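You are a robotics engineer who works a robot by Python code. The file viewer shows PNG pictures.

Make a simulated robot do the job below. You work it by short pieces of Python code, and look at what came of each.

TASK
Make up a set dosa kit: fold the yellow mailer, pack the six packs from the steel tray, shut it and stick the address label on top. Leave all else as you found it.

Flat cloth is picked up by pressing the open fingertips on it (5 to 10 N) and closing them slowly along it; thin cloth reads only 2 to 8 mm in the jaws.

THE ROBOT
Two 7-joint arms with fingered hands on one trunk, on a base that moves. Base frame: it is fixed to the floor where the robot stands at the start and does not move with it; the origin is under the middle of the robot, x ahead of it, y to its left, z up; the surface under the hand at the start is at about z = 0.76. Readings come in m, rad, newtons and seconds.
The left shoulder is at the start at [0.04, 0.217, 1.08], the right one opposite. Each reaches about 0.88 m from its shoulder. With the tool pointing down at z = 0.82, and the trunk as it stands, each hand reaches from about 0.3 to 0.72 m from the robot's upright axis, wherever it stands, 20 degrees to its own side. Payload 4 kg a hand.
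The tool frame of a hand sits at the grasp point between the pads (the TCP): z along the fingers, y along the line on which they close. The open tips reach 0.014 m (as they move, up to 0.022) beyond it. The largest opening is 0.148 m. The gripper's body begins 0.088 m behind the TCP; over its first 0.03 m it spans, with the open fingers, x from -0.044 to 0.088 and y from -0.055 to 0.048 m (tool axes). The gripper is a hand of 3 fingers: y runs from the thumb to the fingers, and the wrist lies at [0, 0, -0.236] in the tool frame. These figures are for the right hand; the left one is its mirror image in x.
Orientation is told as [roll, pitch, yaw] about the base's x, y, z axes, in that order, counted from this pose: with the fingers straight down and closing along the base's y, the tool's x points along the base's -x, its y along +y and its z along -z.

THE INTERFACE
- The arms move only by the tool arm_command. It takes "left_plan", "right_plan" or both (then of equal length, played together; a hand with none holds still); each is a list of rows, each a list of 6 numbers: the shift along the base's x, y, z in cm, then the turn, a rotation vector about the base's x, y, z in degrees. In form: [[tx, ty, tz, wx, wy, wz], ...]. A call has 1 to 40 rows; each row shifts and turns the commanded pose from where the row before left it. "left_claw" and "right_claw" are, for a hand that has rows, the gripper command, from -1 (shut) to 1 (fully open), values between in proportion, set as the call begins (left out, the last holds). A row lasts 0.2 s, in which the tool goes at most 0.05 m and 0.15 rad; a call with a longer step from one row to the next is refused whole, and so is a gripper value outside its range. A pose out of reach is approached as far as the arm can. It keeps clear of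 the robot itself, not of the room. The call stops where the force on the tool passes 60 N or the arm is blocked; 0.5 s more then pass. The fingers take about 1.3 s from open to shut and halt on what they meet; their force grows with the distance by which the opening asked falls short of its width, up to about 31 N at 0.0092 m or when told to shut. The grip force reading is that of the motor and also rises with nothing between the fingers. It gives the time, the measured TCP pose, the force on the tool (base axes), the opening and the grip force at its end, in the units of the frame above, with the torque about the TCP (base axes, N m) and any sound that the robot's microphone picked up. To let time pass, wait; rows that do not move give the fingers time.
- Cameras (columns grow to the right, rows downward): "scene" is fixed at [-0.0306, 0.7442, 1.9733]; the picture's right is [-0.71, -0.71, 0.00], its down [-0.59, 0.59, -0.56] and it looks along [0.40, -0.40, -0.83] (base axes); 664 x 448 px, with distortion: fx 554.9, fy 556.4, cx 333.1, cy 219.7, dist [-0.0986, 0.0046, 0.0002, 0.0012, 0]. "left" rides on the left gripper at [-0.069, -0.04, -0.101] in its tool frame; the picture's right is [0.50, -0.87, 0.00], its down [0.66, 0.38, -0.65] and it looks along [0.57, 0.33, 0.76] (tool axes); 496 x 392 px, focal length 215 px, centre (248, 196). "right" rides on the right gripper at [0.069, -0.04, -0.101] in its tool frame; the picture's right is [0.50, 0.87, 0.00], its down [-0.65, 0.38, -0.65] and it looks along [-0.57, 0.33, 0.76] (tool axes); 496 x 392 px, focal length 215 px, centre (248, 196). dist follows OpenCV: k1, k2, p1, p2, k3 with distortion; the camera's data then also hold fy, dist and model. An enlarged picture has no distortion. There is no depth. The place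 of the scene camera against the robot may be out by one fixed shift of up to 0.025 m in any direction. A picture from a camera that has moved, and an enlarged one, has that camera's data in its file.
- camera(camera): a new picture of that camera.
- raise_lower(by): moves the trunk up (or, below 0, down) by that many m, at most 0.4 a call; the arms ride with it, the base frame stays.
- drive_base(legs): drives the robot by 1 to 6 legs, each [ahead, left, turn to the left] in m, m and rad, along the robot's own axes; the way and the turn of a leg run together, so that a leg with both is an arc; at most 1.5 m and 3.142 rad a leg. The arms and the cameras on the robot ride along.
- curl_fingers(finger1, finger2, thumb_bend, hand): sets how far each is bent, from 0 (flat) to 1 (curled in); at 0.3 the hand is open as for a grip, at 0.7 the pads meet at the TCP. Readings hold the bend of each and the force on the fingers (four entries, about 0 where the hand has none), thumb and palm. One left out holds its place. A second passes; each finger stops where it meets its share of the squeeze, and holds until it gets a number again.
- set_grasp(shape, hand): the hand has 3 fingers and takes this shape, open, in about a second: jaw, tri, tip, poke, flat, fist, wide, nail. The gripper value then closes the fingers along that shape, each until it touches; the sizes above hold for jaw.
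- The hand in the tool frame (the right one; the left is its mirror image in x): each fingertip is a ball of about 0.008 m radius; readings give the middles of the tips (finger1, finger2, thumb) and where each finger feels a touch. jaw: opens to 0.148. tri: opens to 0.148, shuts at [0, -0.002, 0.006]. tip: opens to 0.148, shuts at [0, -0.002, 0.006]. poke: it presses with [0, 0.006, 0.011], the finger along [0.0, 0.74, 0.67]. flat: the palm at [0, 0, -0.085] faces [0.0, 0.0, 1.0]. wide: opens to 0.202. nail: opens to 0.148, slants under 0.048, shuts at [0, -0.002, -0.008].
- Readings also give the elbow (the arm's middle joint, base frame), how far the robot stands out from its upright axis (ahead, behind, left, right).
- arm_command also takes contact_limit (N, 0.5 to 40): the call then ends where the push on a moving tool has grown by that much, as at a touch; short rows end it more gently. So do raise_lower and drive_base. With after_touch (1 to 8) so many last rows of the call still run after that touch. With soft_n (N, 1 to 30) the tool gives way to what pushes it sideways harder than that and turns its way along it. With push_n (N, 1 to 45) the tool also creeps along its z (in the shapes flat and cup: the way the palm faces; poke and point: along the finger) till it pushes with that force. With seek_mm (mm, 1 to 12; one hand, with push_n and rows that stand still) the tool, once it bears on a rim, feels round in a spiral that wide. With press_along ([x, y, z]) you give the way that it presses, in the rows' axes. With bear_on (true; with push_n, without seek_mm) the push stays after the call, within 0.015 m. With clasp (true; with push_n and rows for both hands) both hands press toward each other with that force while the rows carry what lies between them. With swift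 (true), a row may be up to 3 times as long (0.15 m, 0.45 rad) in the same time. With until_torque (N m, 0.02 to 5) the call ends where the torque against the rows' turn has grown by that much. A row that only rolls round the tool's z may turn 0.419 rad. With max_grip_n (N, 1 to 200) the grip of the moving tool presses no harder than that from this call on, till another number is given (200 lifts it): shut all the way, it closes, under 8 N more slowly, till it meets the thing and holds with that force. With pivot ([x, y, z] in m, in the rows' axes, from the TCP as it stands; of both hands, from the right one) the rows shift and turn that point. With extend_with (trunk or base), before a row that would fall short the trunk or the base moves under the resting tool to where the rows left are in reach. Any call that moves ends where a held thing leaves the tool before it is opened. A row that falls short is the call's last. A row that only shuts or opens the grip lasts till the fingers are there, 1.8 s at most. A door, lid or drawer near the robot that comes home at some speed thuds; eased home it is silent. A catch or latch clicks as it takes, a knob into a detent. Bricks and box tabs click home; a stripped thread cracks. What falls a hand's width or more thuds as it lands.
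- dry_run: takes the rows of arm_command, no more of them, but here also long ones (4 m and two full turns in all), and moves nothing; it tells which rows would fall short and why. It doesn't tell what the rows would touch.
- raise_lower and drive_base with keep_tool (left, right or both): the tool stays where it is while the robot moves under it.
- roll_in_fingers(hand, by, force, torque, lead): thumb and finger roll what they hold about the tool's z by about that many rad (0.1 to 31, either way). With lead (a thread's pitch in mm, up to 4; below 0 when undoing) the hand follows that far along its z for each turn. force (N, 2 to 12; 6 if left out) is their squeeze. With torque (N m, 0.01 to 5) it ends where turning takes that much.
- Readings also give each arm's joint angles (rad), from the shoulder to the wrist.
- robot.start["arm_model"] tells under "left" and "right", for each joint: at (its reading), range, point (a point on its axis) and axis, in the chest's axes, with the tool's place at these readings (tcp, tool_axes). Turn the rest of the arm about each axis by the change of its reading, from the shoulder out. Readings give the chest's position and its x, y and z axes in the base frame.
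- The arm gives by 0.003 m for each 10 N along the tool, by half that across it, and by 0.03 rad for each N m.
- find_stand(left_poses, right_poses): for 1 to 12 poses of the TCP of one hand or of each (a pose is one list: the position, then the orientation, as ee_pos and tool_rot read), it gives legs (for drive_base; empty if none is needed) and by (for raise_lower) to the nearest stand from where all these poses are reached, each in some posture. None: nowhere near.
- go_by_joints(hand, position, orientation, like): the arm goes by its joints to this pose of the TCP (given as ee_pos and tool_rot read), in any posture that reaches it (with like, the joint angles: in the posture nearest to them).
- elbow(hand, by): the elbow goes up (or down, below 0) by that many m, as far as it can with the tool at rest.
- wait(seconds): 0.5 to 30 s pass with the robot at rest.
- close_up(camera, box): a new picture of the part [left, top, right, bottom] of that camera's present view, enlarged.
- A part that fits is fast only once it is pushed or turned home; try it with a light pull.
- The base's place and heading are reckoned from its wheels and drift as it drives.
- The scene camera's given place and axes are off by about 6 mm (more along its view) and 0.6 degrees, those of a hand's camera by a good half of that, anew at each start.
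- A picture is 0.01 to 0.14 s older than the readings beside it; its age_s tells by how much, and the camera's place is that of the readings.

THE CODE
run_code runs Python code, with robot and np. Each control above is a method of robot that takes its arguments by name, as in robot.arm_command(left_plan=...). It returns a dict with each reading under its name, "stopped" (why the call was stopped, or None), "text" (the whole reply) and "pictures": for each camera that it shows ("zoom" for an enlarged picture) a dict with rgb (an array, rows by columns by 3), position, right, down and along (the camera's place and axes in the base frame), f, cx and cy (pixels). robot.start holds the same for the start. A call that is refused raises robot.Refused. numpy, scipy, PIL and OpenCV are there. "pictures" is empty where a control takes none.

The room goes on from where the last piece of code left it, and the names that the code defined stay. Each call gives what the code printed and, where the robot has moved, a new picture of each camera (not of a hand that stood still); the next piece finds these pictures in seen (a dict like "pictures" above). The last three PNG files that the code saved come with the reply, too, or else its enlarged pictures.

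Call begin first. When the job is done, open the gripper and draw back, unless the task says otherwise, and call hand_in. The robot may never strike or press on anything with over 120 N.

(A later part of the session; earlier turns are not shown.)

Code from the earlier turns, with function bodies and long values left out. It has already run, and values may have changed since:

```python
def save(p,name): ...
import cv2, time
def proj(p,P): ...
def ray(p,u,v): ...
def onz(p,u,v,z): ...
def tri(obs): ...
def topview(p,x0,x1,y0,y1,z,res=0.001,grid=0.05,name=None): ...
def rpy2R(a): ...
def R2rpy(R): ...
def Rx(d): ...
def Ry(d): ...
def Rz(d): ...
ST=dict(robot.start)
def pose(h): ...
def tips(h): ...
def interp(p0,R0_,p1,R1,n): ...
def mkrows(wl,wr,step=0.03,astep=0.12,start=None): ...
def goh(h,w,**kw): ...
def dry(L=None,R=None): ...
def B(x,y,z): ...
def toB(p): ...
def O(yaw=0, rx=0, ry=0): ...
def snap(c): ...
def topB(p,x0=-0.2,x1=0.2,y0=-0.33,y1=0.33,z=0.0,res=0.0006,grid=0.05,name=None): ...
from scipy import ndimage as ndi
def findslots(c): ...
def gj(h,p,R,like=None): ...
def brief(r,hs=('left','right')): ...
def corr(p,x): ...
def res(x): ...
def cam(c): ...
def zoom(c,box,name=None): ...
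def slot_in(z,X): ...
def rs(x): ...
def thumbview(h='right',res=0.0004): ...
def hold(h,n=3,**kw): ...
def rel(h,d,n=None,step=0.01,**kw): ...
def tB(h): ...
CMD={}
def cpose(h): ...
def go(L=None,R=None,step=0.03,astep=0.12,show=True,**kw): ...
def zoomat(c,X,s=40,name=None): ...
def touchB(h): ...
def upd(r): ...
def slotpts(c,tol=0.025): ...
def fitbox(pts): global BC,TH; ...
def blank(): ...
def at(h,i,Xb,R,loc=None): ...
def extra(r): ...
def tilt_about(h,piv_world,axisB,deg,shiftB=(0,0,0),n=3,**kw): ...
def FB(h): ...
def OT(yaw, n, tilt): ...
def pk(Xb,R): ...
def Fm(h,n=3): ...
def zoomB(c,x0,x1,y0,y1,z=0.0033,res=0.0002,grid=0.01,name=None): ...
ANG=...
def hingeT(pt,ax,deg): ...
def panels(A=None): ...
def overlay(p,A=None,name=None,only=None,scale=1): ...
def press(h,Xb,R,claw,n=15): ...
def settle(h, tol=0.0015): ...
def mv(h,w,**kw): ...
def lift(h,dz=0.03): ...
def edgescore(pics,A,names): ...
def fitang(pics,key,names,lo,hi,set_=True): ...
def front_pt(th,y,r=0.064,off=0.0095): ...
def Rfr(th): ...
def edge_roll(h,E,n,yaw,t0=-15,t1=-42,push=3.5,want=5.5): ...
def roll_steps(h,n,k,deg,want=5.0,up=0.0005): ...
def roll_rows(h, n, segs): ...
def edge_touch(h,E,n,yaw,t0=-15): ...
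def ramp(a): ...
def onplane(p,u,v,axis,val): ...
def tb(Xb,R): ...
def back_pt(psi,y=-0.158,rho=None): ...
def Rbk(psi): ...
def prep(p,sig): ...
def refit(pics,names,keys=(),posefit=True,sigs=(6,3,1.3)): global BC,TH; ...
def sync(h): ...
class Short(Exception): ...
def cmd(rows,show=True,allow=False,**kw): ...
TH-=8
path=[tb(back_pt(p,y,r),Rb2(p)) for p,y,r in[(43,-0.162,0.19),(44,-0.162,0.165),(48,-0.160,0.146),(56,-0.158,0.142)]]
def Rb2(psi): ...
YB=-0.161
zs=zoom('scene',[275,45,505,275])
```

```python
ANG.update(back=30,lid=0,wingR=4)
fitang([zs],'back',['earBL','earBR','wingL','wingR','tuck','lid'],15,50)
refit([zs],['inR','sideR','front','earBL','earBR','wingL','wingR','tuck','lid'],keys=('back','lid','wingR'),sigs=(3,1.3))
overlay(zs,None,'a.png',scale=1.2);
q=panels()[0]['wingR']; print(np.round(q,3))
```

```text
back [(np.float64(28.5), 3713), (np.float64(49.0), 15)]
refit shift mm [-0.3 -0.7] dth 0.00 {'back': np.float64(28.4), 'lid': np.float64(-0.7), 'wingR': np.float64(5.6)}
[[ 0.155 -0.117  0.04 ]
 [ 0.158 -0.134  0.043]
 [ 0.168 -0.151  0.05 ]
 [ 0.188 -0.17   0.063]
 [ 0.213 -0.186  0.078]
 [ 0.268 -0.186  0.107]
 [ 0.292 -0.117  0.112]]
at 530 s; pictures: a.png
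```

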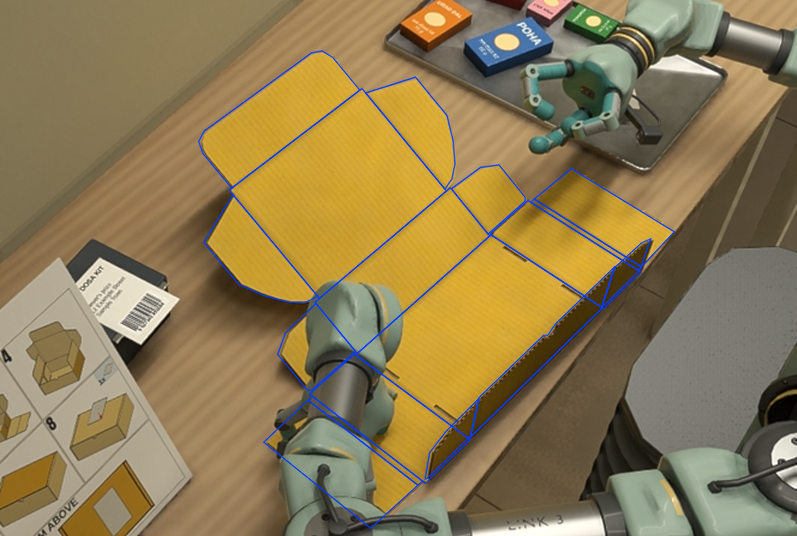

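```python
mv('right',[pk(back_pt(70,-0.235),Rb2(70))])
def Rb2(psi): f=np.clip((75-psi)/45,0,1); return OT(-15*f,(0.26*f,1),-80+20*np.clip((48-psi)/26,0,1))
lift('left',0.03); mv('left',[(B(-0.012,0.20,0.06),O(120)),(B(-0.012,0.10,0.05),O(120))])
press('left',(-0.012,0.10),O(120),0.3,30)
dry(R=[pk(back_pt(40,-0.235),Rb2(40)),pk(back_pt(22,-0.225),Rb2(22)),pk(back_pt(22,YB),Rb2(22)),pk(back_pt(40,YB),Rb2(40)),pk(back_pt(60,YB),Rb2(60))])
mv('right',[pk(back_pt(40,-0.235),Rb2(40)),pk(back_pt(22,-0.225),Rb2(22))])
mv('right',[pk(back_pt(22,YB),Rb2(22))],step=0.008); print(tB('right'),ST['right_finger forces'])
goh('right',[pk(back_pt(p,YB),Rb2(p)) for p in (30,38,46)],step=0.008,show=False); print(tB('right')[2],touchB('right'),ST['right_finger forces'])
```

```text
left holds [[-0.0598, 0.1262, 0.0125], [-0.0104, 0.0415, 0.0119], [0.0378, 0.1248, 0.0112]] [-1.7  2.  32.3]
every row is in reach
right fingertips at the last pose, as now bent (base frame): [[0.58, -0.275, 0.898], [0.613, -0.277, 0.897], [0.599, -0.239, 0.881]]
[[ 0.1925 -0.1853  0.0799]
 [ 0.2246 -0.195   0.0789]
 [ 0.2158 -0.162   0.0514]] [0.1, 0.0, 0.0, 0.0, 0.0, 0.0]
[ 0.1829 -0.1602  0.1005] [None, None, array([ 0.1786, -0.1599,  0.1052])] [0.0, 0.0, 0.1, 0.0, 0.8, 0.0]
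at 559 s; pictures: scene, right, left
```

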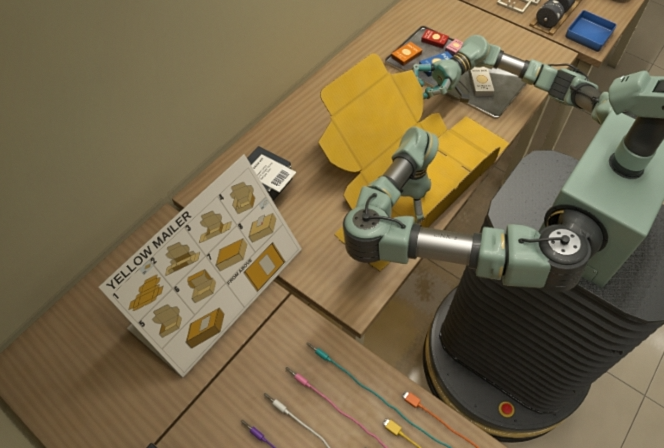

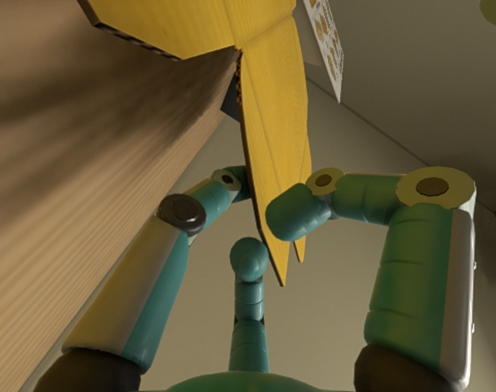

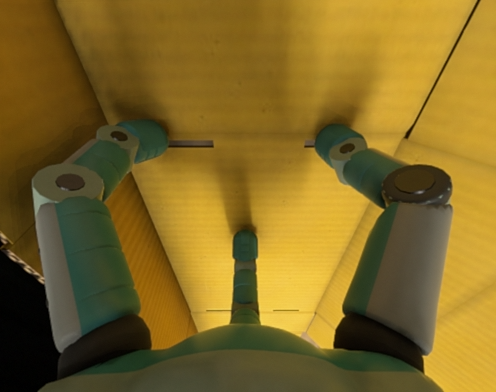

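```python
goh('right',[pk(back_pt(p,YB),Rb2(p)) for p in (54,62,70,78,86,92)],step=0.008,show=False); print(tB('right')[2],touchB('right'),ST['right_finger forces'],ST['left_finger forces'])
for p in (84,76,68,62,57,52,48):
    goh('right',pk(back_pt(p,YB),Rb2(p)),step=0.008,show=False); print(p,ST['right_finger forces'][4])
    if ST['right_finger forces'][4]<0.35: break
PSI=p
lift('left',0.03); mv('left',[(B(-0.012,0.20,0.06),O(120)),(B(-0.008,0.252,0.05),O(120))])
press('left',(-0.008,0.252),O(120),0.3,38)
ANG.update(back=PSI+3,lid=2)
zs=zoom('scene',[275,45,505,275]); refit([zs],['inR','sideR','front','earBL','earBR','wingL','tuck','lid'],keys=('back','lid'),sigs=(4,2,1.3))
overlay(zs,None,'a.png',scale=1.2); print(tB('right')[2],tB('left'))
```

```text
[ 0.0798 -0.1603  0.1409] [None, None, array([ 0.0743, -0.1584,  0.1404])] [0.1, 0.1, 0.0, 0.0, 1.8, 0.0] [14.6, 9.2, 0.0, 0.1, 5.7, 0.0]
84 1.0
76 0.8
68 0.7
62 0.4
57 0.3
left holds [[-0.0579, 0.2796, 0.0114], [-0.0084, 0.1957, 0.0111], [0.0403, 0.2801, 0.01]] [-4.7  3.7 38.2]
refit shift mm [-2.8  0.4] dth -0.83 {'back': np.float64(53.5), 'lid': np.float64(5.7)}
[ 0.168  -0.158   0.1198] [[-0.0592  0.2784  0.0114]
 [-0.0084  0.1952  0.0111]
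 [ 0.039   0.2804  0.01  ]]
at 580 s; pictures: scene, right, left, a.png
```

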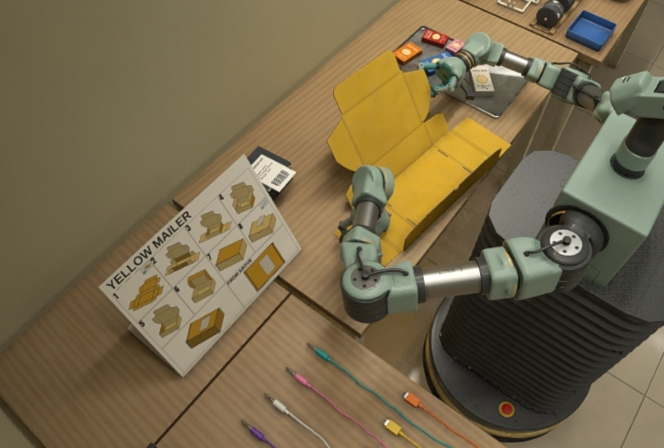

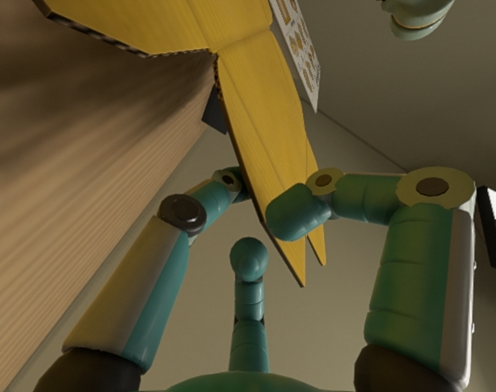

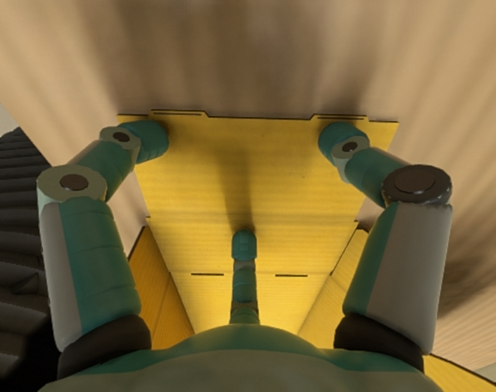

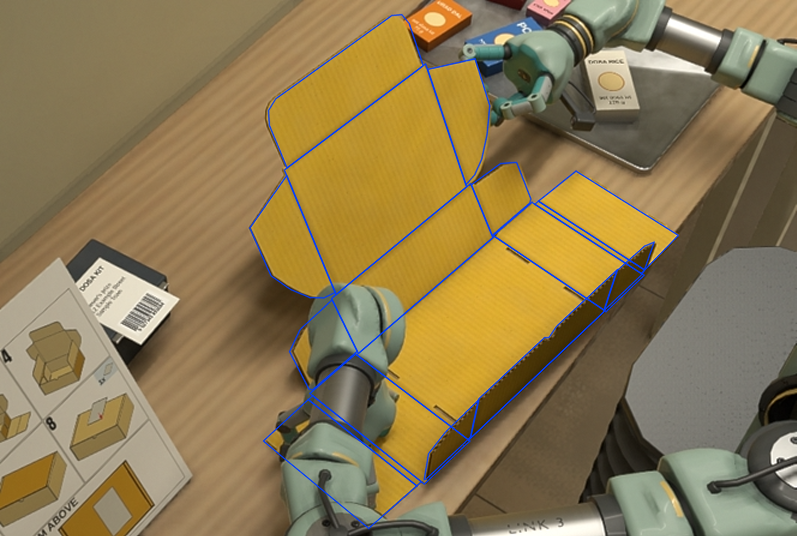

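```python
goh('right',[pk(back_pt(p,YB),Rb2(p)) for p in (64,72,80,88,96,104)],step=0.008,show=False); print(tB('right')[2],touchB('right'),ST['right_finger forces'],ST['left_finger forces'])
goh('right',[pk(back_pt(p,YB),Rb2(p)) for p in (112,120,126)],step=0.008,show=False); print(tB('right')[2],touchB('right'),ST['right_finger forces'],ST['left_finger forces'])
ANG.update(back=122,lid=10)
zs=zoom('scene',[310,60,540,280]); refit([zs],['inR','sideR','front','earBL','earBR','wingL','tuck','lid'],keys=('back','lid'),sigs=(5,2,1.3))
overlay(zs,None,'a.png',scale=1.2); print(tB('right')[2],tB('left'))
```

```text
[ 0.0505 -0.159   0.1383] [None, None, array([ 0.0442, -0.1604,  0.1344])] [0.0, 0.0, 0.1, 0.1, 1.7, 0.1] [17.7, 14.4, 0.0, 0.0, 7.0, 0.0]
[ 0.0034 -0.1618  0.1201] [array([-0.0293, -0.1813,  0.1433]), None, array([-0.0002, -0.1564,  0.1133])] [7.9, 0.0, 0.1, 0.0, 9.0, 0.0] [15.6, 15.4, 0.1, 0.1, 7.7, 0.0]
refit shift mm [ 0.4 -5.5] dth -0.46 {'back': np.float64(115.6), 'lid': np.float64(18.3)}
[ 0.0043 -0.1562  0.1201] [[-0.0604  0.2827  0.0122]
 [-0.0098  0.1999  0.0112]
 [ 0.0375  0.2843  0.0112]]
at 586 s; pictures: scene, right, a.png
```

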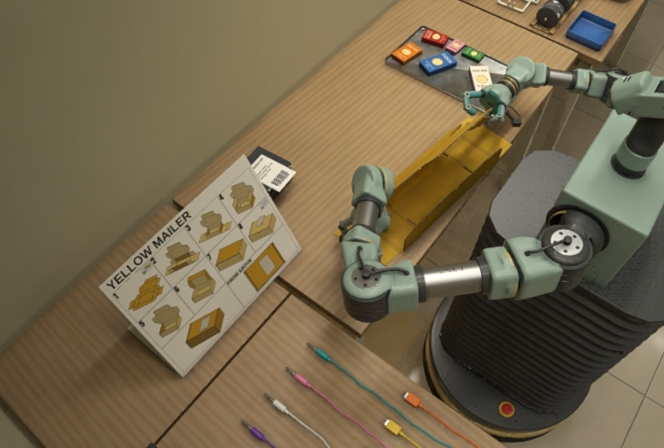

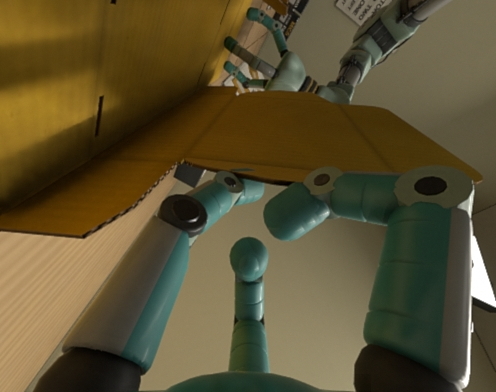

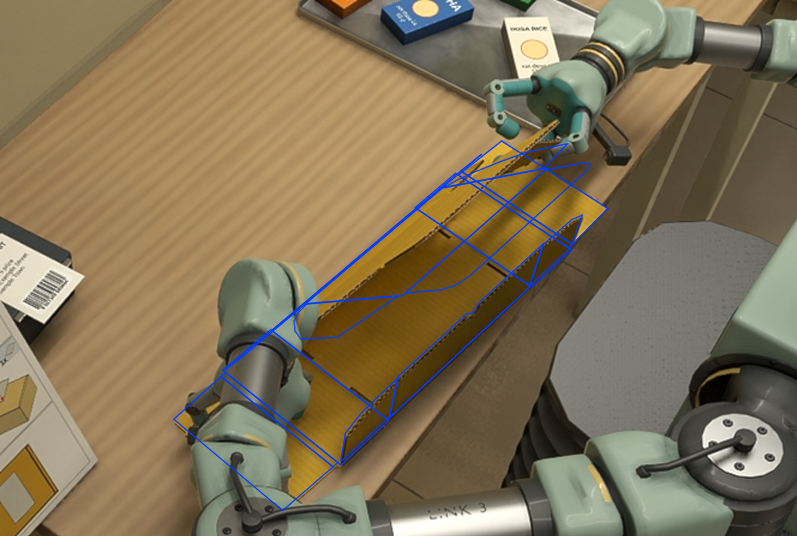

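```python
BC=B(-0.0004,0.0055,0); TH+=0.46
pr=cam('right'); pl=cam('left')
for p in(zs,pr,pl): prep(p,2)
best=[]
for b in range(110,142,2):
    for l in range(-30,20,3):
        best.append((edgescore([zs,pr],dict(back=b,lid=l,wingR=0),['earBL','earBR','wingL','wingR','tuck','lid']),b,l))
best.sort(reverse=True); print(best[:4]); ANG.update(back=best[0][1],lid=best[0][2],wingR=0)
refit([zs,pr],['inR','sideR','front','earBL','earBR','wingL','wingR','tuck','lid'],keys=('back','lid','wingR'),sigs=(2,1.3))
overlay(zs,None,'a.png',scale=1.2); overlay(pr,None,'b.png',scale=1.5);
```

```text
[(np.float64(14327.830139483207), 138, -24), (np.float64(14302.001235585187), 116, 6), (np.float64(14292.379496550884), 118, 3), (np.float64(13996.4113911295), 122, -3)]
refit shift mm [ 0.4 -0.8] dth -0.44 {'back': np.float64(137.1), 'lid': np.float64(-23.9), 'wingR': np.float64(1.7)}
at 586 s; pictures: a.png, b.png
```

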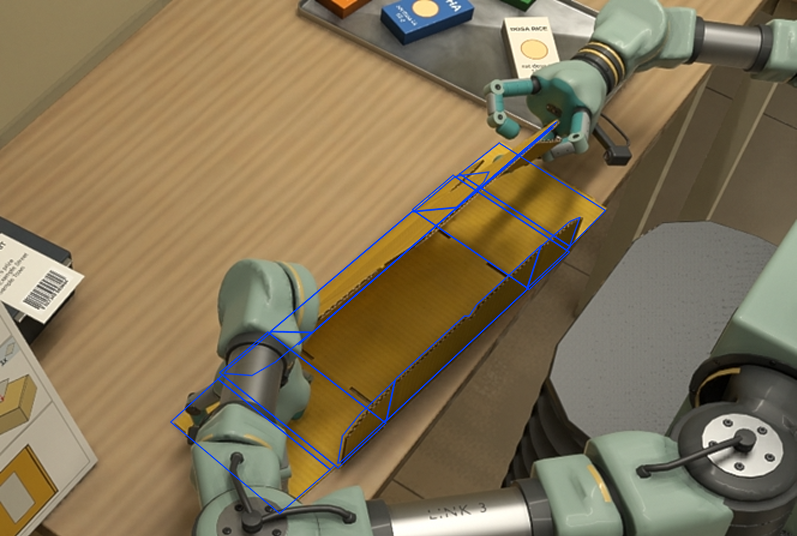

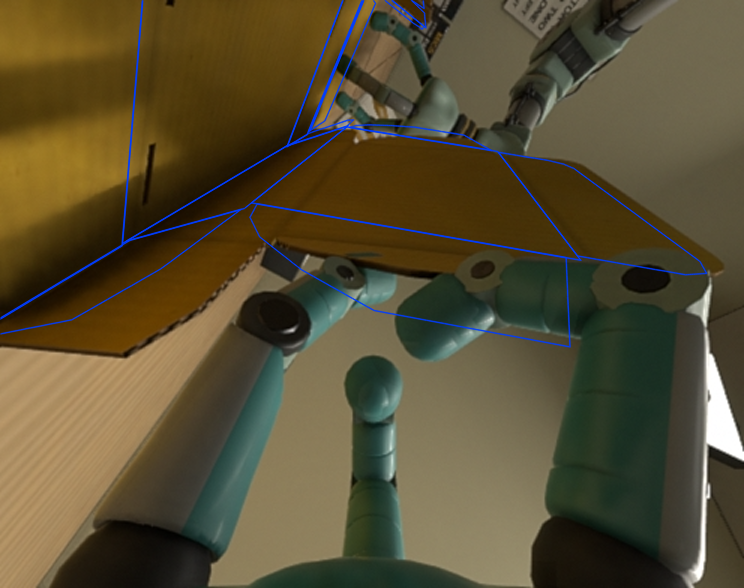

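```python
for p in (118,110,102,94,86,80,74,68):
    goh('right',pk(back_pt(p,YB),Rb2(p)),step=0.008,show=False); print(p,ST['right_finger forces'])
    if ST['right_finger forces'][4]<0.2: break
PSI=p
def gridfit(pics,names,rng):
    import itertools
    for p in pics: prep(p,2)
    ks=list(rng); res=[(edgescore(pics,dict(zip(ks,v)),names),v) for v in itertools.product(*rng.values())]
    res.sort(reverse=True); print([(int(s),v) for s,v in res[:3]]); ANG.update(dict(zip(ks,res[0][1])))
zs=zoom('scene',[290,45,520,275]); pr=cam('right'); pl=cam('left')
ALL=['inR','sideR','front','earBL','earBR','wingL','wingR','tuck','lid']
ANG['wingR']=10
gridfit([zs],['earBL','earBR','wingL','tuck','lid'],dict(back=range(66,100,2),lid=range(-8,14,3)))
fitang([zs,pr],'wingR',['wingR'],-5,40)
refit([zs,pr],ALL,keys=('back','lid','wingR'),sigs=(2,1.3))
overlay(zs,None,'a.png',scale=1.2);
```

```text
118 [0.7, 0.0, 0.0, 0.0, 0.0, 0.0]
[(3584, (98, 10)), (3559, (96, 13)), (3558, (74, 1))]
wingR [(np.float64(36.5), 477), (np.float64(23.0), 51), (np.float64(19.5), 43)]
refit shift mm [0.5 0.1] dth -0.60 {'back': np.float64(96.9), 'lid': np.float64(11.1), 'wingR': np.float64(37.1)}
at 588 s; pictures: scene, right, a.png
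```

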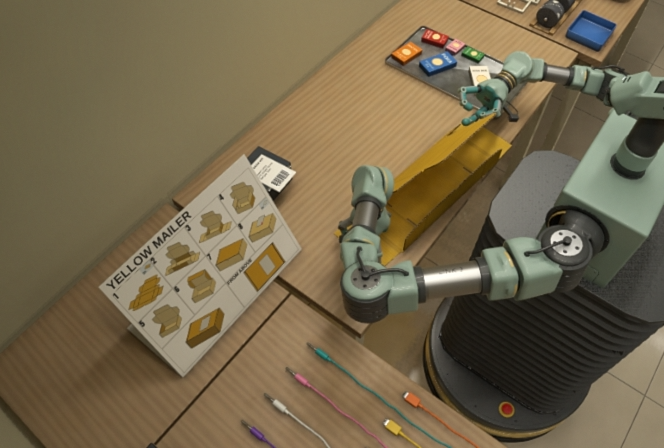

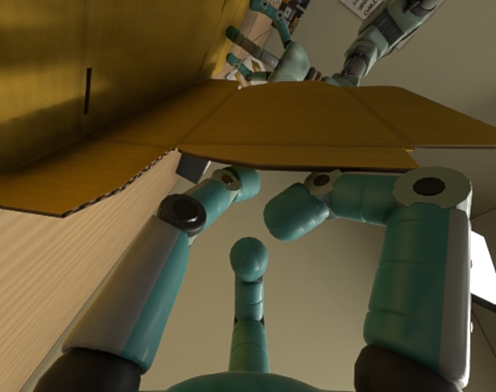

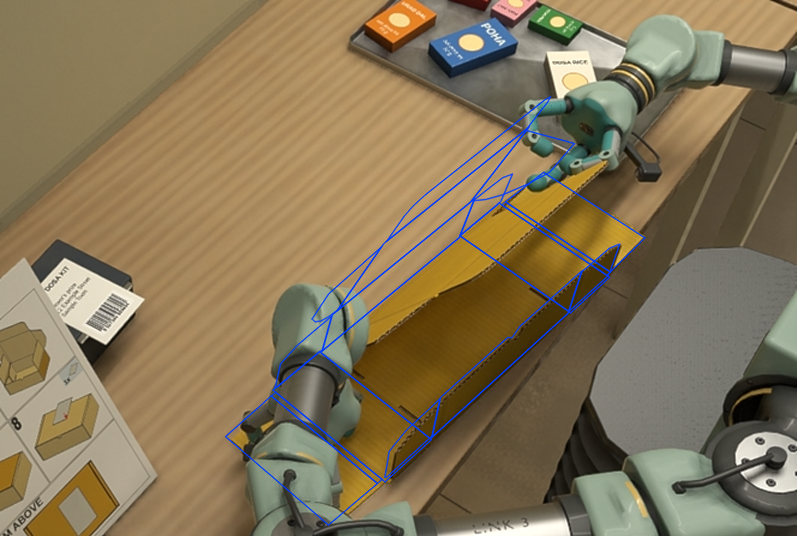

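```python
TH+=0.6
for p in (110,102,94,86,78,70,62,56):
    goh('right',pk(back_pt(p,YB),Rb2(p)),step=0.008,show=False); ff=ST['right_finger forces']; print(p,ff)
    if max(ff)<0.2: break
PSI=p
zs=zoom('scene',[290,45,520,275]); pr=cam('right'); pl=cam('left')
gridfit([zs],['earBL','earBR','wingL','tuck','lid'],dict(back=range(66,110,2),lid=range(-8,17,3)))
fitang([zs,pr],'wingR',['wingR'],-5,40)
refit([zs,pr],ALL,keys=('back','lid','wingR'),sigs=(2,1.3))
overlay(zs,None,'a.png',scale=1.2);
```

```text
110 [0.6, 0.1, 0.0, 0.0, 0.1, 0.0]
102 [0.5, 0.0, 0.0, 0.0, 0.1, 0.1]
94 [0.7, 0.0, 0.1, 0.0, 0.1, 0.0]
86 [0.3, 0.0, 0.0, 0.0, 0.1, 0.0]
78 [0.2, 0.0, 0.1, 0.0, 0.0, 0.0]
70 [0.1, 0.1, 0.1, 0.0, 0.0, 0.0]
[(6194, (108, 13)), (5971, (106, 16)), (5855, (108, 10))]
wingR [(np.float64(12.0), 74), (np.float64(14.0), 53), (np.float64(18.5), 24)]
refit shift mm [-1.9  0. ] dth -0.26 {'back': np.float64(110.2), 'lid': np.float64(7.8), 'wingR': np.float64(15.2)}
at 596 s; pictures: scene, right, a.png
```

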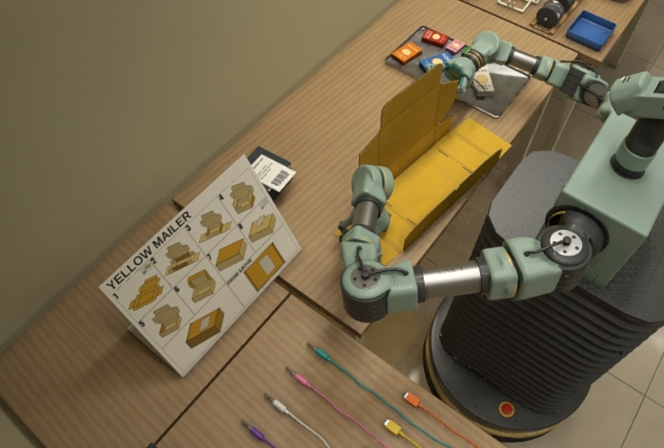

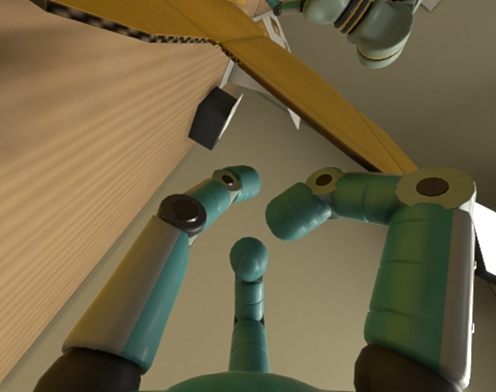

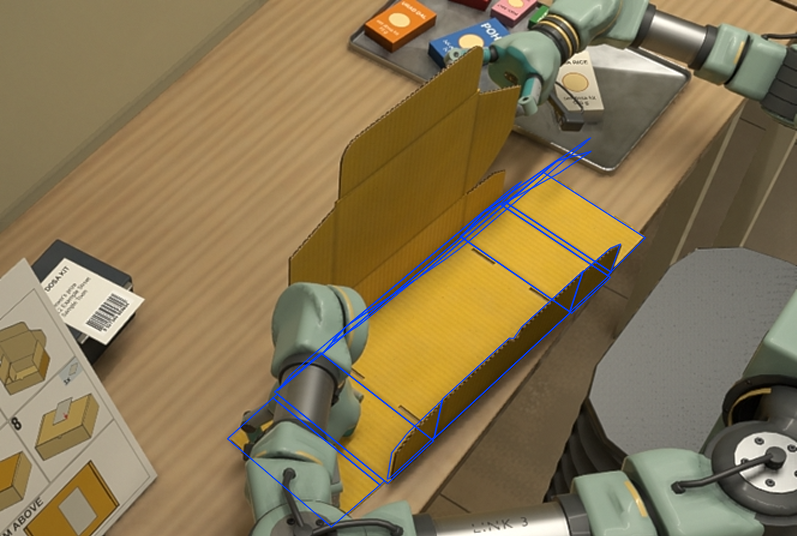

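```python
def seg(p):
    if 'yel' not in p:
        h=cv2.cvtColor(cv2.GaussianBlur(p['rgb'],(0,0),0.8),cv2.COLOR_RGB2HSV).astype(int)
        p['yel']=(h[...,1]>150)&(h[...,0]>=15)&(h[...,0]<=28)&(h[...,2]>35)
        p['tab']=(h[...,1]<135)&(h[...,1]>50)&(h[...,0]>=10)&(h[...,0]<=24)&(h[...,2]>60)
def maskof(p,P):
    m=np.zeros(p['rgb'].shape[:2],np.uint8)
    for n,q in P.items():
        W=q@Rz(TH).T+BC; d=(W-p['position'])@p['along']
        if d.min()<0.015:
            Q=[]
            for a,b,da,db in zip(W,np.roll(W,-1,0),d,np.roll(d,-1)):
                if da>=0.015: Q.append(a)
                if (da<0.015)!=(db<0.015): Q.append(a+(b-a)*(0.015-da)/(db-da))
            if len(Q)<3: continue
            W=np.array(Q)
        cv2.fillPoly(m,[np.round(np.clip(proj(p,W),-20000,20000)*8).astype(np.int32)],1,shift=3)
    return m>0
def edgescore(pics,A,names):
    P=panels(A)[0]; tot=0
    for p in pics:
        if 'g' not in p: prep(p,1.3)
        seg(p); gx,gy=p['g']; H,W=gx.shape
        m=maskof(p,P); tot-=1.0*((p['yel']&~m).sum()+(p['tab']&m).sum())
        for n in names:
            Wd=P[n]@Rz(TH).T+BC
            for a,b in zip(Wd,np.roll(Wd,-1,0)):
                k=max(2,int(np.linalg.norm(a-b)/0.003)); L=np.linspace(a,b,k); uv=proj(p,L); ok=(((L-p['position'])@p['along'])>0.02)&(uv[:,0]>1)&(uv[:,0]<W-2)&(uv[:,1]>1)&(uv[:,1]<H-2)
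                if ok.sum()<2: continue
                uv=uv[ok]; d=uv[-1]-uv[0]; l=np.linalg.norm(d); d/=l+1e-9
                v=ndi.map_coordinates(gx,uv.T[::-1],order=1)*-d[1]+ndi.map_coordinates(gy,uv.T[::-1],order=1)*d[0]
                tot+=np.sqrt(np.abs(v)).mean()*l*0.25
    return tot
ANG['wingR']=8
gridfit([zs,pr],['earBL','earBR','wingL','tuck','lid'],dict(back=range(66,100,3),lid=range(-8,17,4)))
refit([zs,pr,pl],ALL,keys=('back','lid','wingR','front'),sigs=(2,1.3))
overlay(zs,None,'a.png',scale=1.2); overlay(pr,None,'b.png',scale=1.2);
```

```text
[(-6339, (87, 0)), (-9545, (90, -4)), (-9745, (84, 4))]
refit shift mm [-1.1 -0.5] dth 0.33 {'back': np.float64(87.6), 'lid': np.float64(0.4), 'wingR': np.float64(6.6), 'front': np.float64(91.9)}
at 596 s; pictures: a.png, b.png
```

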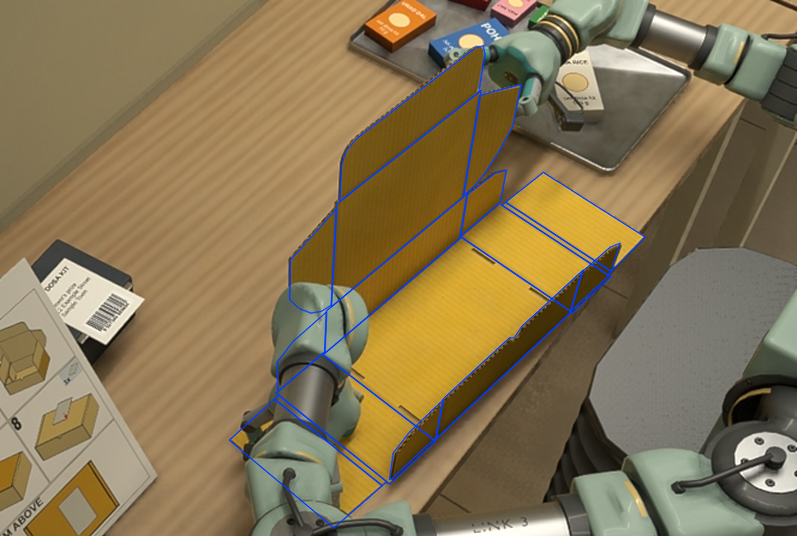

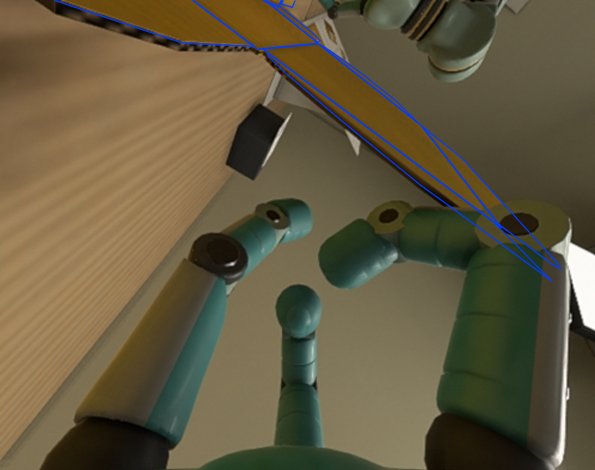

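```python
def ear_pt(f,s,phi,r=0.063,off=0.0105,z=0.045):
    t=np.radians(phi); wall=ANG['back' if f>0 else 'front']
    hx=f*(0.0843+z/np.tan(np.radians(wall)))
    d=np.array([-f*np.sin(t),s*np.cos(t),0]); no=np.array([f*np.cos(t),s*np.sin(t),0])
    return np.array([hx,s*0.125,z])+r*d+off*no
def OS(s,az,tilt):
    # hand comes from side s; az>0: it comes from further back. thumb underneath
    n=np.array([-np.sin(np.radians(az)),-s*np.cos(np.radians(az)),0]); yaw=np.degrees(np.arctan2(-n[0],n[1]))
    return OT(yaw,n,-tilt)
def ear_pose(f,s,phi,**kw):
    az=np.interp(phi,[0,40,90,125],[18,10,-22,-35]) if f>0 else np.interp(phi,[0,40,90,125],[-12,-8,10,20])
    return pk(ear_pt(f,s,phi,**kw),OS(s,az,58))
pre=[pk((0.15,-0.235,0.13),OS(-1,10,70)),pk((0.115,-0.225,0.05),OS(-1,18,58)),ear_pose(1,-1,-8)]
dry(R=pre+[ear_pose(1,-1,p) for p in(20,45,70,90,110,125)])
dry(R=[pk((0.0,-0.25,0.1),OS(-1,0,58)),pk((-0.11,-0.23,0.05),OS(-1,-12,58))]+[ear_pose(-1,-1,p) for p in(-8,20,45,70,90,110,125)])
```

```text
every row is in reach
right fingertips at the last pose, as now bent (base frame): [[0.437, -0.193, 0.831], [0.464, -0.214, 0.832], [0.466, -0.181, 0.802]]
every row is in reach
right fingertips at the last pose, as now bent (base frame): [[0.406, -0.212, 0.831], [0.438, -0.201, 0.831], [0.413, -0.181, 0.802]]
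at 596 s; pictures: scene
```

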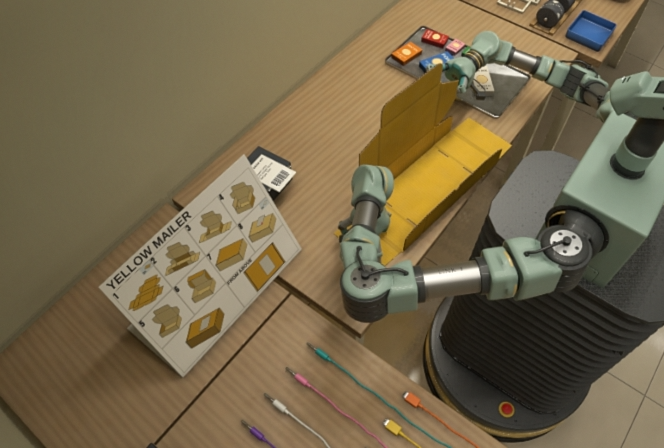

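```python
mv('right',[pk((0.15,-0.245,0.13),OS(-1,10,70)),pk((0.0,-0.27,0.13),OS(-1,0,45))])
upd(robot.wait(seconds=30));upd(robot.wait(seconds=30))
fitbox(slotpts('left')+slotpts('right'))
zs=zoom('scene',[290,45,520,275]); pr=cam('right'); pl=cam('left')
refit([pr,pl],ALL+['earFL','earFR'],keys=('back','lid','wingR','front'),sigs=(2,1.3),posefit=False)
overlay(pr,None,'a.png',scale=2); overlay(zs,None,'b.png',scale=1.2);
```

```text
slots [0, 1, 0, 1, 2, 3] shift [-0.0001  0.0004] dth 0.13 res 0.0023
refit shift mm None dth 0.00 {'back': np.float64(84.4), 'lid': np.float64(-0.8), 'wingR': np.float64(6.5), 'front': np.float64(91.4)}
at 662 s; pictures: scene, right, a.png, b.png
```

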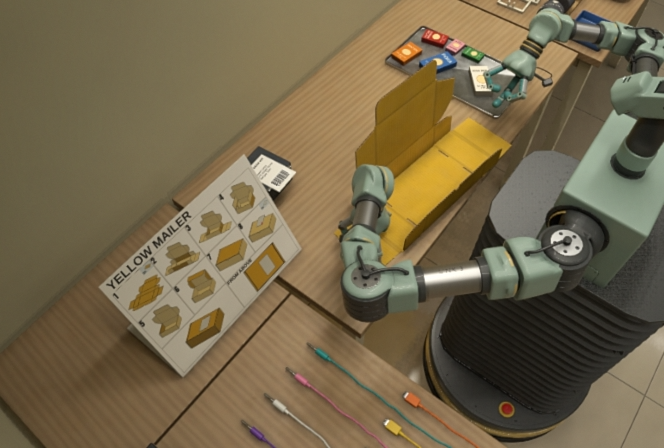

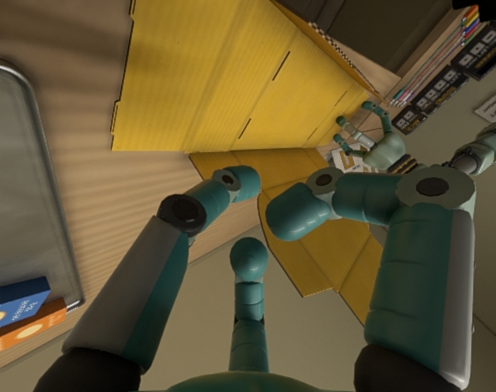

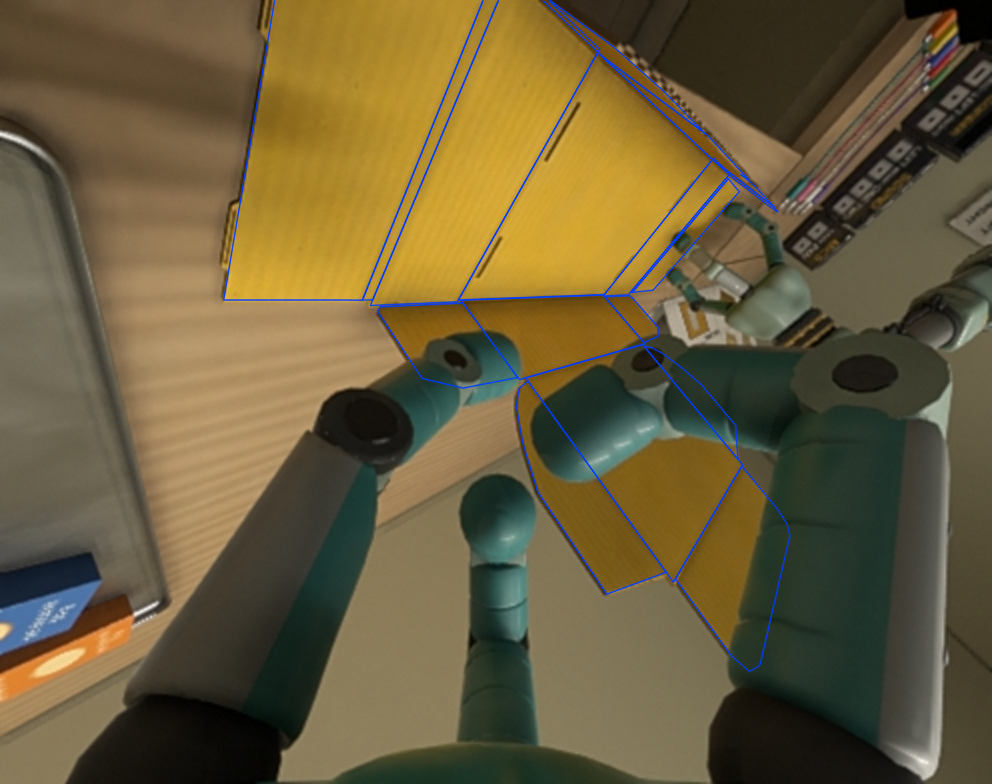

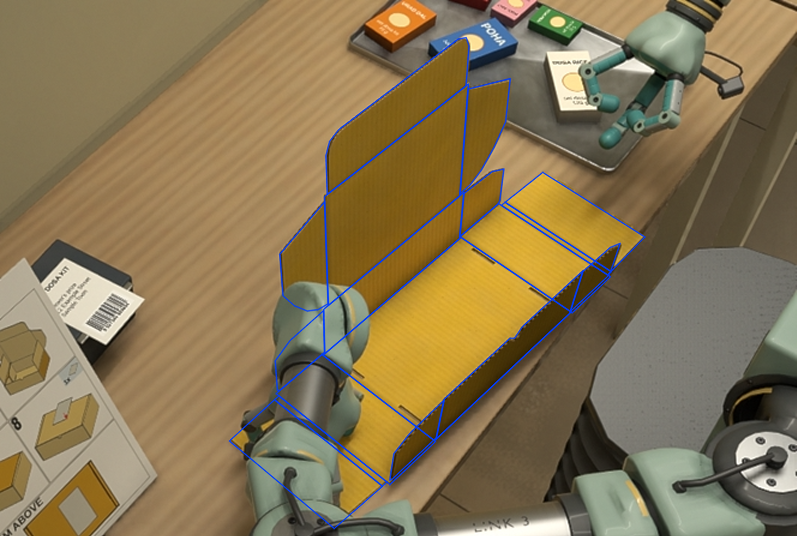

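```python
ANG['front']=89.5
mv('right',[pk((0.06,-0.255,0.09),OS(-1,5,55)),pk((0.118,-0.235,0.05),OS(-1,18,58)),ear_pose(1,-1,-8)],step=0.02)
print(tB('right'),ST['right_finger forces'])
def ear_fold(h,f,s,top=123):
    for ps in[(5,15,25,35,45),(55,65,75,85,95),(105,115,top)]:
        goh(h,[ear_pose(f,s,p) for p in ps],step=0.007,show=False); print(ps[-1],tB(h)[2],touchB(h),ST[h+'_finger forces'])
        if max(ST[h+'_finger forces'])>5: return False
    return True
ear_fold('right',1,-1)
zs=zoom('scene',[370,80,520,200]); ANG['earBR']=120; overlay(zs,None,'a.png',scale=1.2);
```

```text
[[ 0.0985 -0.2166  0.0714]
 [ 0.1312 -0.2072  0.0721]
 [ 0.107  -0.1863  0.0424]] [0.0, 0.0, 0.0, 0.0, 0.0, 0.0]
45 [ 0.0524 -0.1785  0.0431] [None, None, array([ 0.0471, -0.1704,  0.0383])] [0.1, 0.0, 0.0, 0.0, 1.0, 0.0]
95 [ 0.0216 -0.1298  0.0423] [None, None, array([ 0.0202, -0.1206,  0.0385])] [0.0, 0.0, 0.0, 0.0, 0.6, 0.0]
123 [ 0.0273 -0.1015  0.0413] [None, None, array([ 0.0283, -0.0919,  0.0366])] [0.0, 0.1, 0.0, 0.0, 0.8, 0.0]
at 674 s; pictures: scene, right, a.png
```

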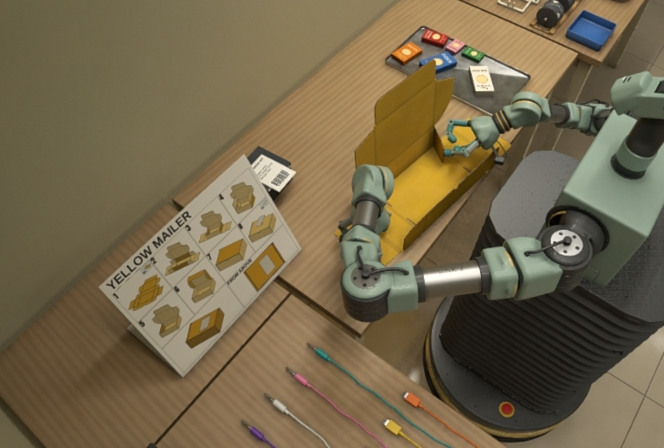

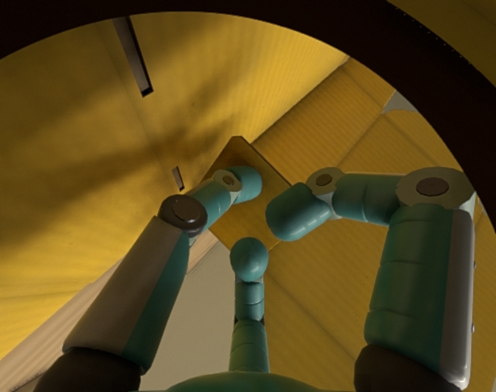

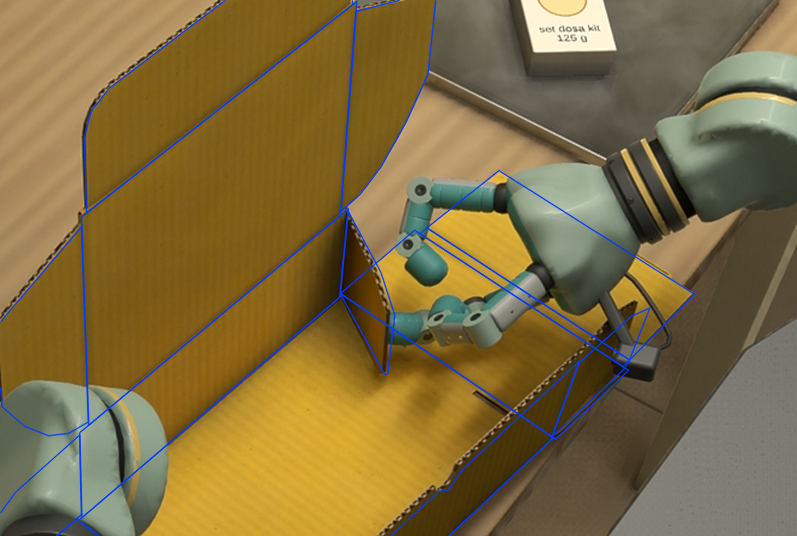

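```python
print(np.round(Fm('right'),1),ST['right_torque'])
goh('right',[ear_pose(1,-1,p) for p in(112,100,88,76,66)],step=0.007,show=False); print(ST['right_finger forces'],np.round(FB('right'),1))
mv('right',[pk((0.02,-0.22,0.07),OS(-1,0,55)),pk((0.0,-0.25,0.13),OS(-1,0,35))],step=0.015)
zs=zoom('scene',[370,80,520,200]); pr=cam('right'); pl=cam('left')
fitang([zs,pr,pl],'earBR',['earBR'],60,110)
refit([pr,pl],['front','earFR','earBR','back','wingR','lid'],keys=('earBR','earFR','front','back'),sigs=(2,1.3),posefit=False)
overlay(zs,None,'a.png',scale=1.2); overlay(pr,None,'b.png',scale=1.6);
```

```text
[-1.4 -1.6  0.8] [-0.05, 0.14, 0.04]
[0.0, 0.0, 0.0, 0.1, 0.0, 0.1] [-0.3  0.4 -0.4]
earBR [(np.float64(83.0), 777), (np.float64(78.0), 236), (np.float64(96.5), 62)]
refit shift mm None dth 0.00 {'earBR': np.float64(83.3), 'earFR': np.float64(2.4), 'front': np.float64(93.5), 'back': np.float64(83.5)}
at 682 s; pictures: scene, right, a.png, b.png
```

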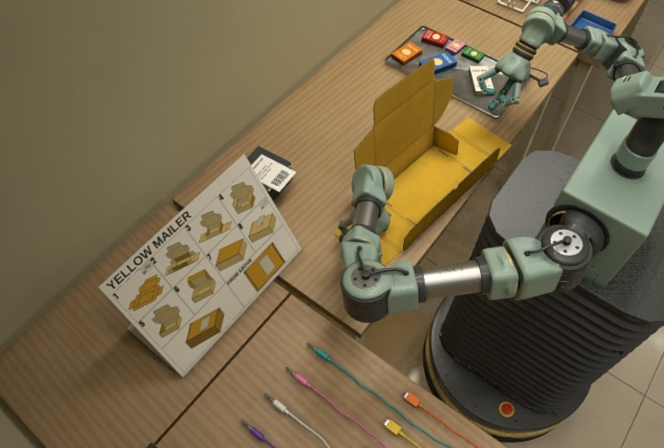

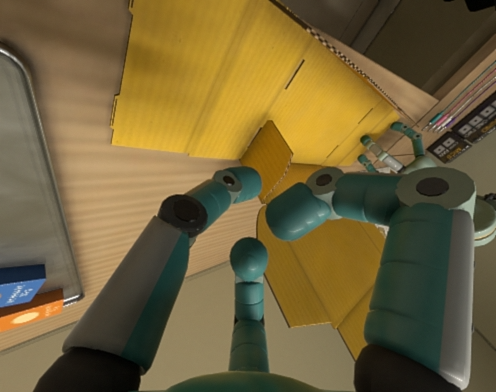

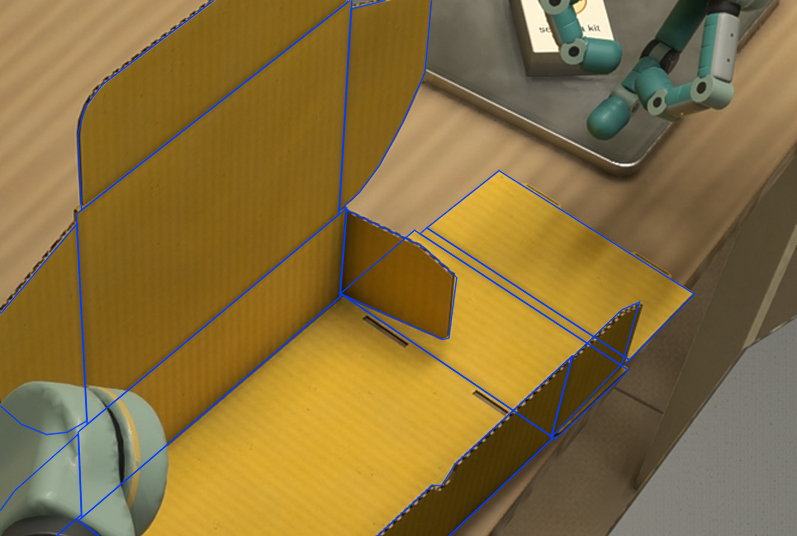

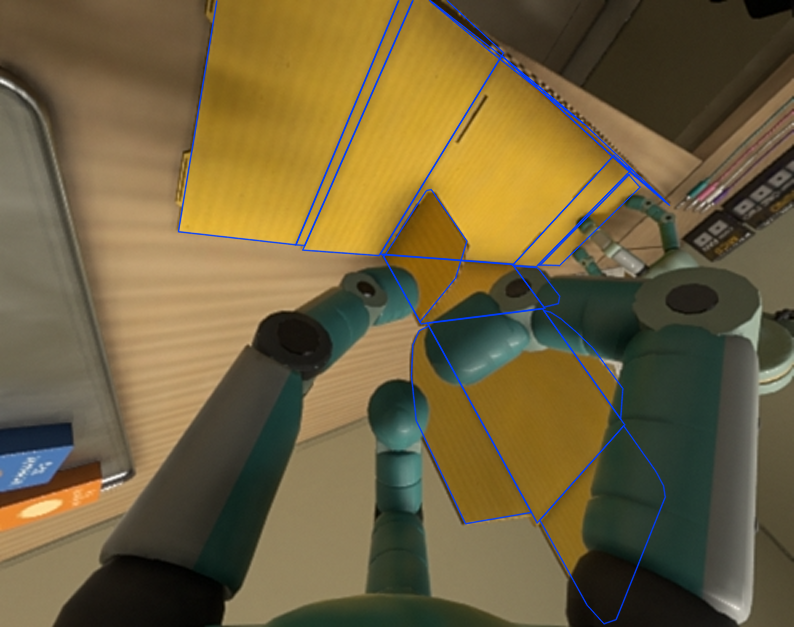

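```python
ANG['front']=90.5; ANG['earFR']=0
def ear_pose(f,s,phi,**kw):
    az=np.interp(phi,[0,40,90,125],[18,10,-22,-35]) if f>0 else np.interp(phi,[0,40,90,125],[-12,-8,0,0])
    tilt=np.interp(phi,[30,80],[58,36]); z=np.interp(phi,[30,80],[0.045,0.052])
    return pk(ear_pt(f,s,phi,z=z,**kw),OS(s,az,tilt))
mv('right',[pk((0.02,-0.2,0.075),OS(-1,-10,38)),ear_pose(1,-1,68)],step=0.015)
goh('right',[ear_pose(1,-1,p) for p in(80,92,104,114,122,129)],step=0.007,show=False); print(tB('right')[2],ST['right_finger forces']); hold('right',5,show=False)
goh('right',[ear_pose(1,-1,p) for p in(120,108,96,84,70)],step=0.007,show=False)
mv('right',[pk((0.02,-0.24,0.07),OS(-1,0,50)),pk((-0.06,-0.245,0.06),OS(-1,-8,58)),pk((-0.112,-0.235,0.047),OS(-1,-12,58)),ear_pose(-1,-1,-8)],step=0.015)
print(tB('right'),ST['right_finger forces'])
ear_fold('right',-1,-1,127); hold('right',4,show=False)
goh('right',[ear_pose(-1,-1,p) for p in(118,108,96,84,70)],step=0.007,show=False)
mv('right',[pk((-0.02,-0.22,0.075),OS(-1,0,40)),pk((-0.02,-0.24,0.13),OS(-1,0,25))],step=0.015)
zs=zoom('scene',[370,80,520,200]); pr=cam('right'); pl=cam('left')
fitang([zs,pr,pl],'earBR',['earBR'],60,110); fitang([zs,pr,pl],'earFR',['earFR'],60,110)
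refit([zs,pr],['front','earFR','earBR','back','wingR','lid','inR'],keys=('earBR','earFR','front','back'),sigs=(2,1.3))
overlay(zs,None,'a.png',scale=1.2);
```

```text
[ 0.0324 -0.0962  0.0486] [0.0, 0.0, 0.1, 0.0, 0.8, 0.1]
[[-0.1271 -0.2087  0.0714]
 [-0.0941 -0.2167  0.072 ]
 [-0.1049 -0.1867  0.0422]] [0.0, 0.0, 0.0, 0.1, 0.0, 0.1]
45 [-0.0456 -0.1788  0.0442] [None, None, array([-0.0398, -0.1709,  0.0388])] [0.0, 0.0, 0.0, 0.0, 1.8, 0.0]
95 [-0.02   -0.1313  0.0514] [None, None, array([-0.0208, -0.1236,  0.0518])] [0.0, 0.0, 0.0, 0.0, 0.8, 0.0]
127 [-0.0277 -0.0977  0.0503] [None, None, array([-0.0327, -0.0913,  0.0429])] [0.0, 0.0, 0.0, 0.0, 0.8, 0.0]
earBR [(np.float64(92.5), 676), (np.float64(91.5), 673), (np.float64(93.5), 639)]
earFR [(np.float64(86.5), 566), (np.float64(90.0), 477), (np.float64(97.0), 122)]
refit shift mm [ 0.3 -1.2] dth 0.13 {'earBR': np.float64(93.4), 'earFR': np.float64(87.7), 'front': np.float64(91.0), 'back': np.float64(81.7)}
at 716 s; pictures: scene, right, a.png
```

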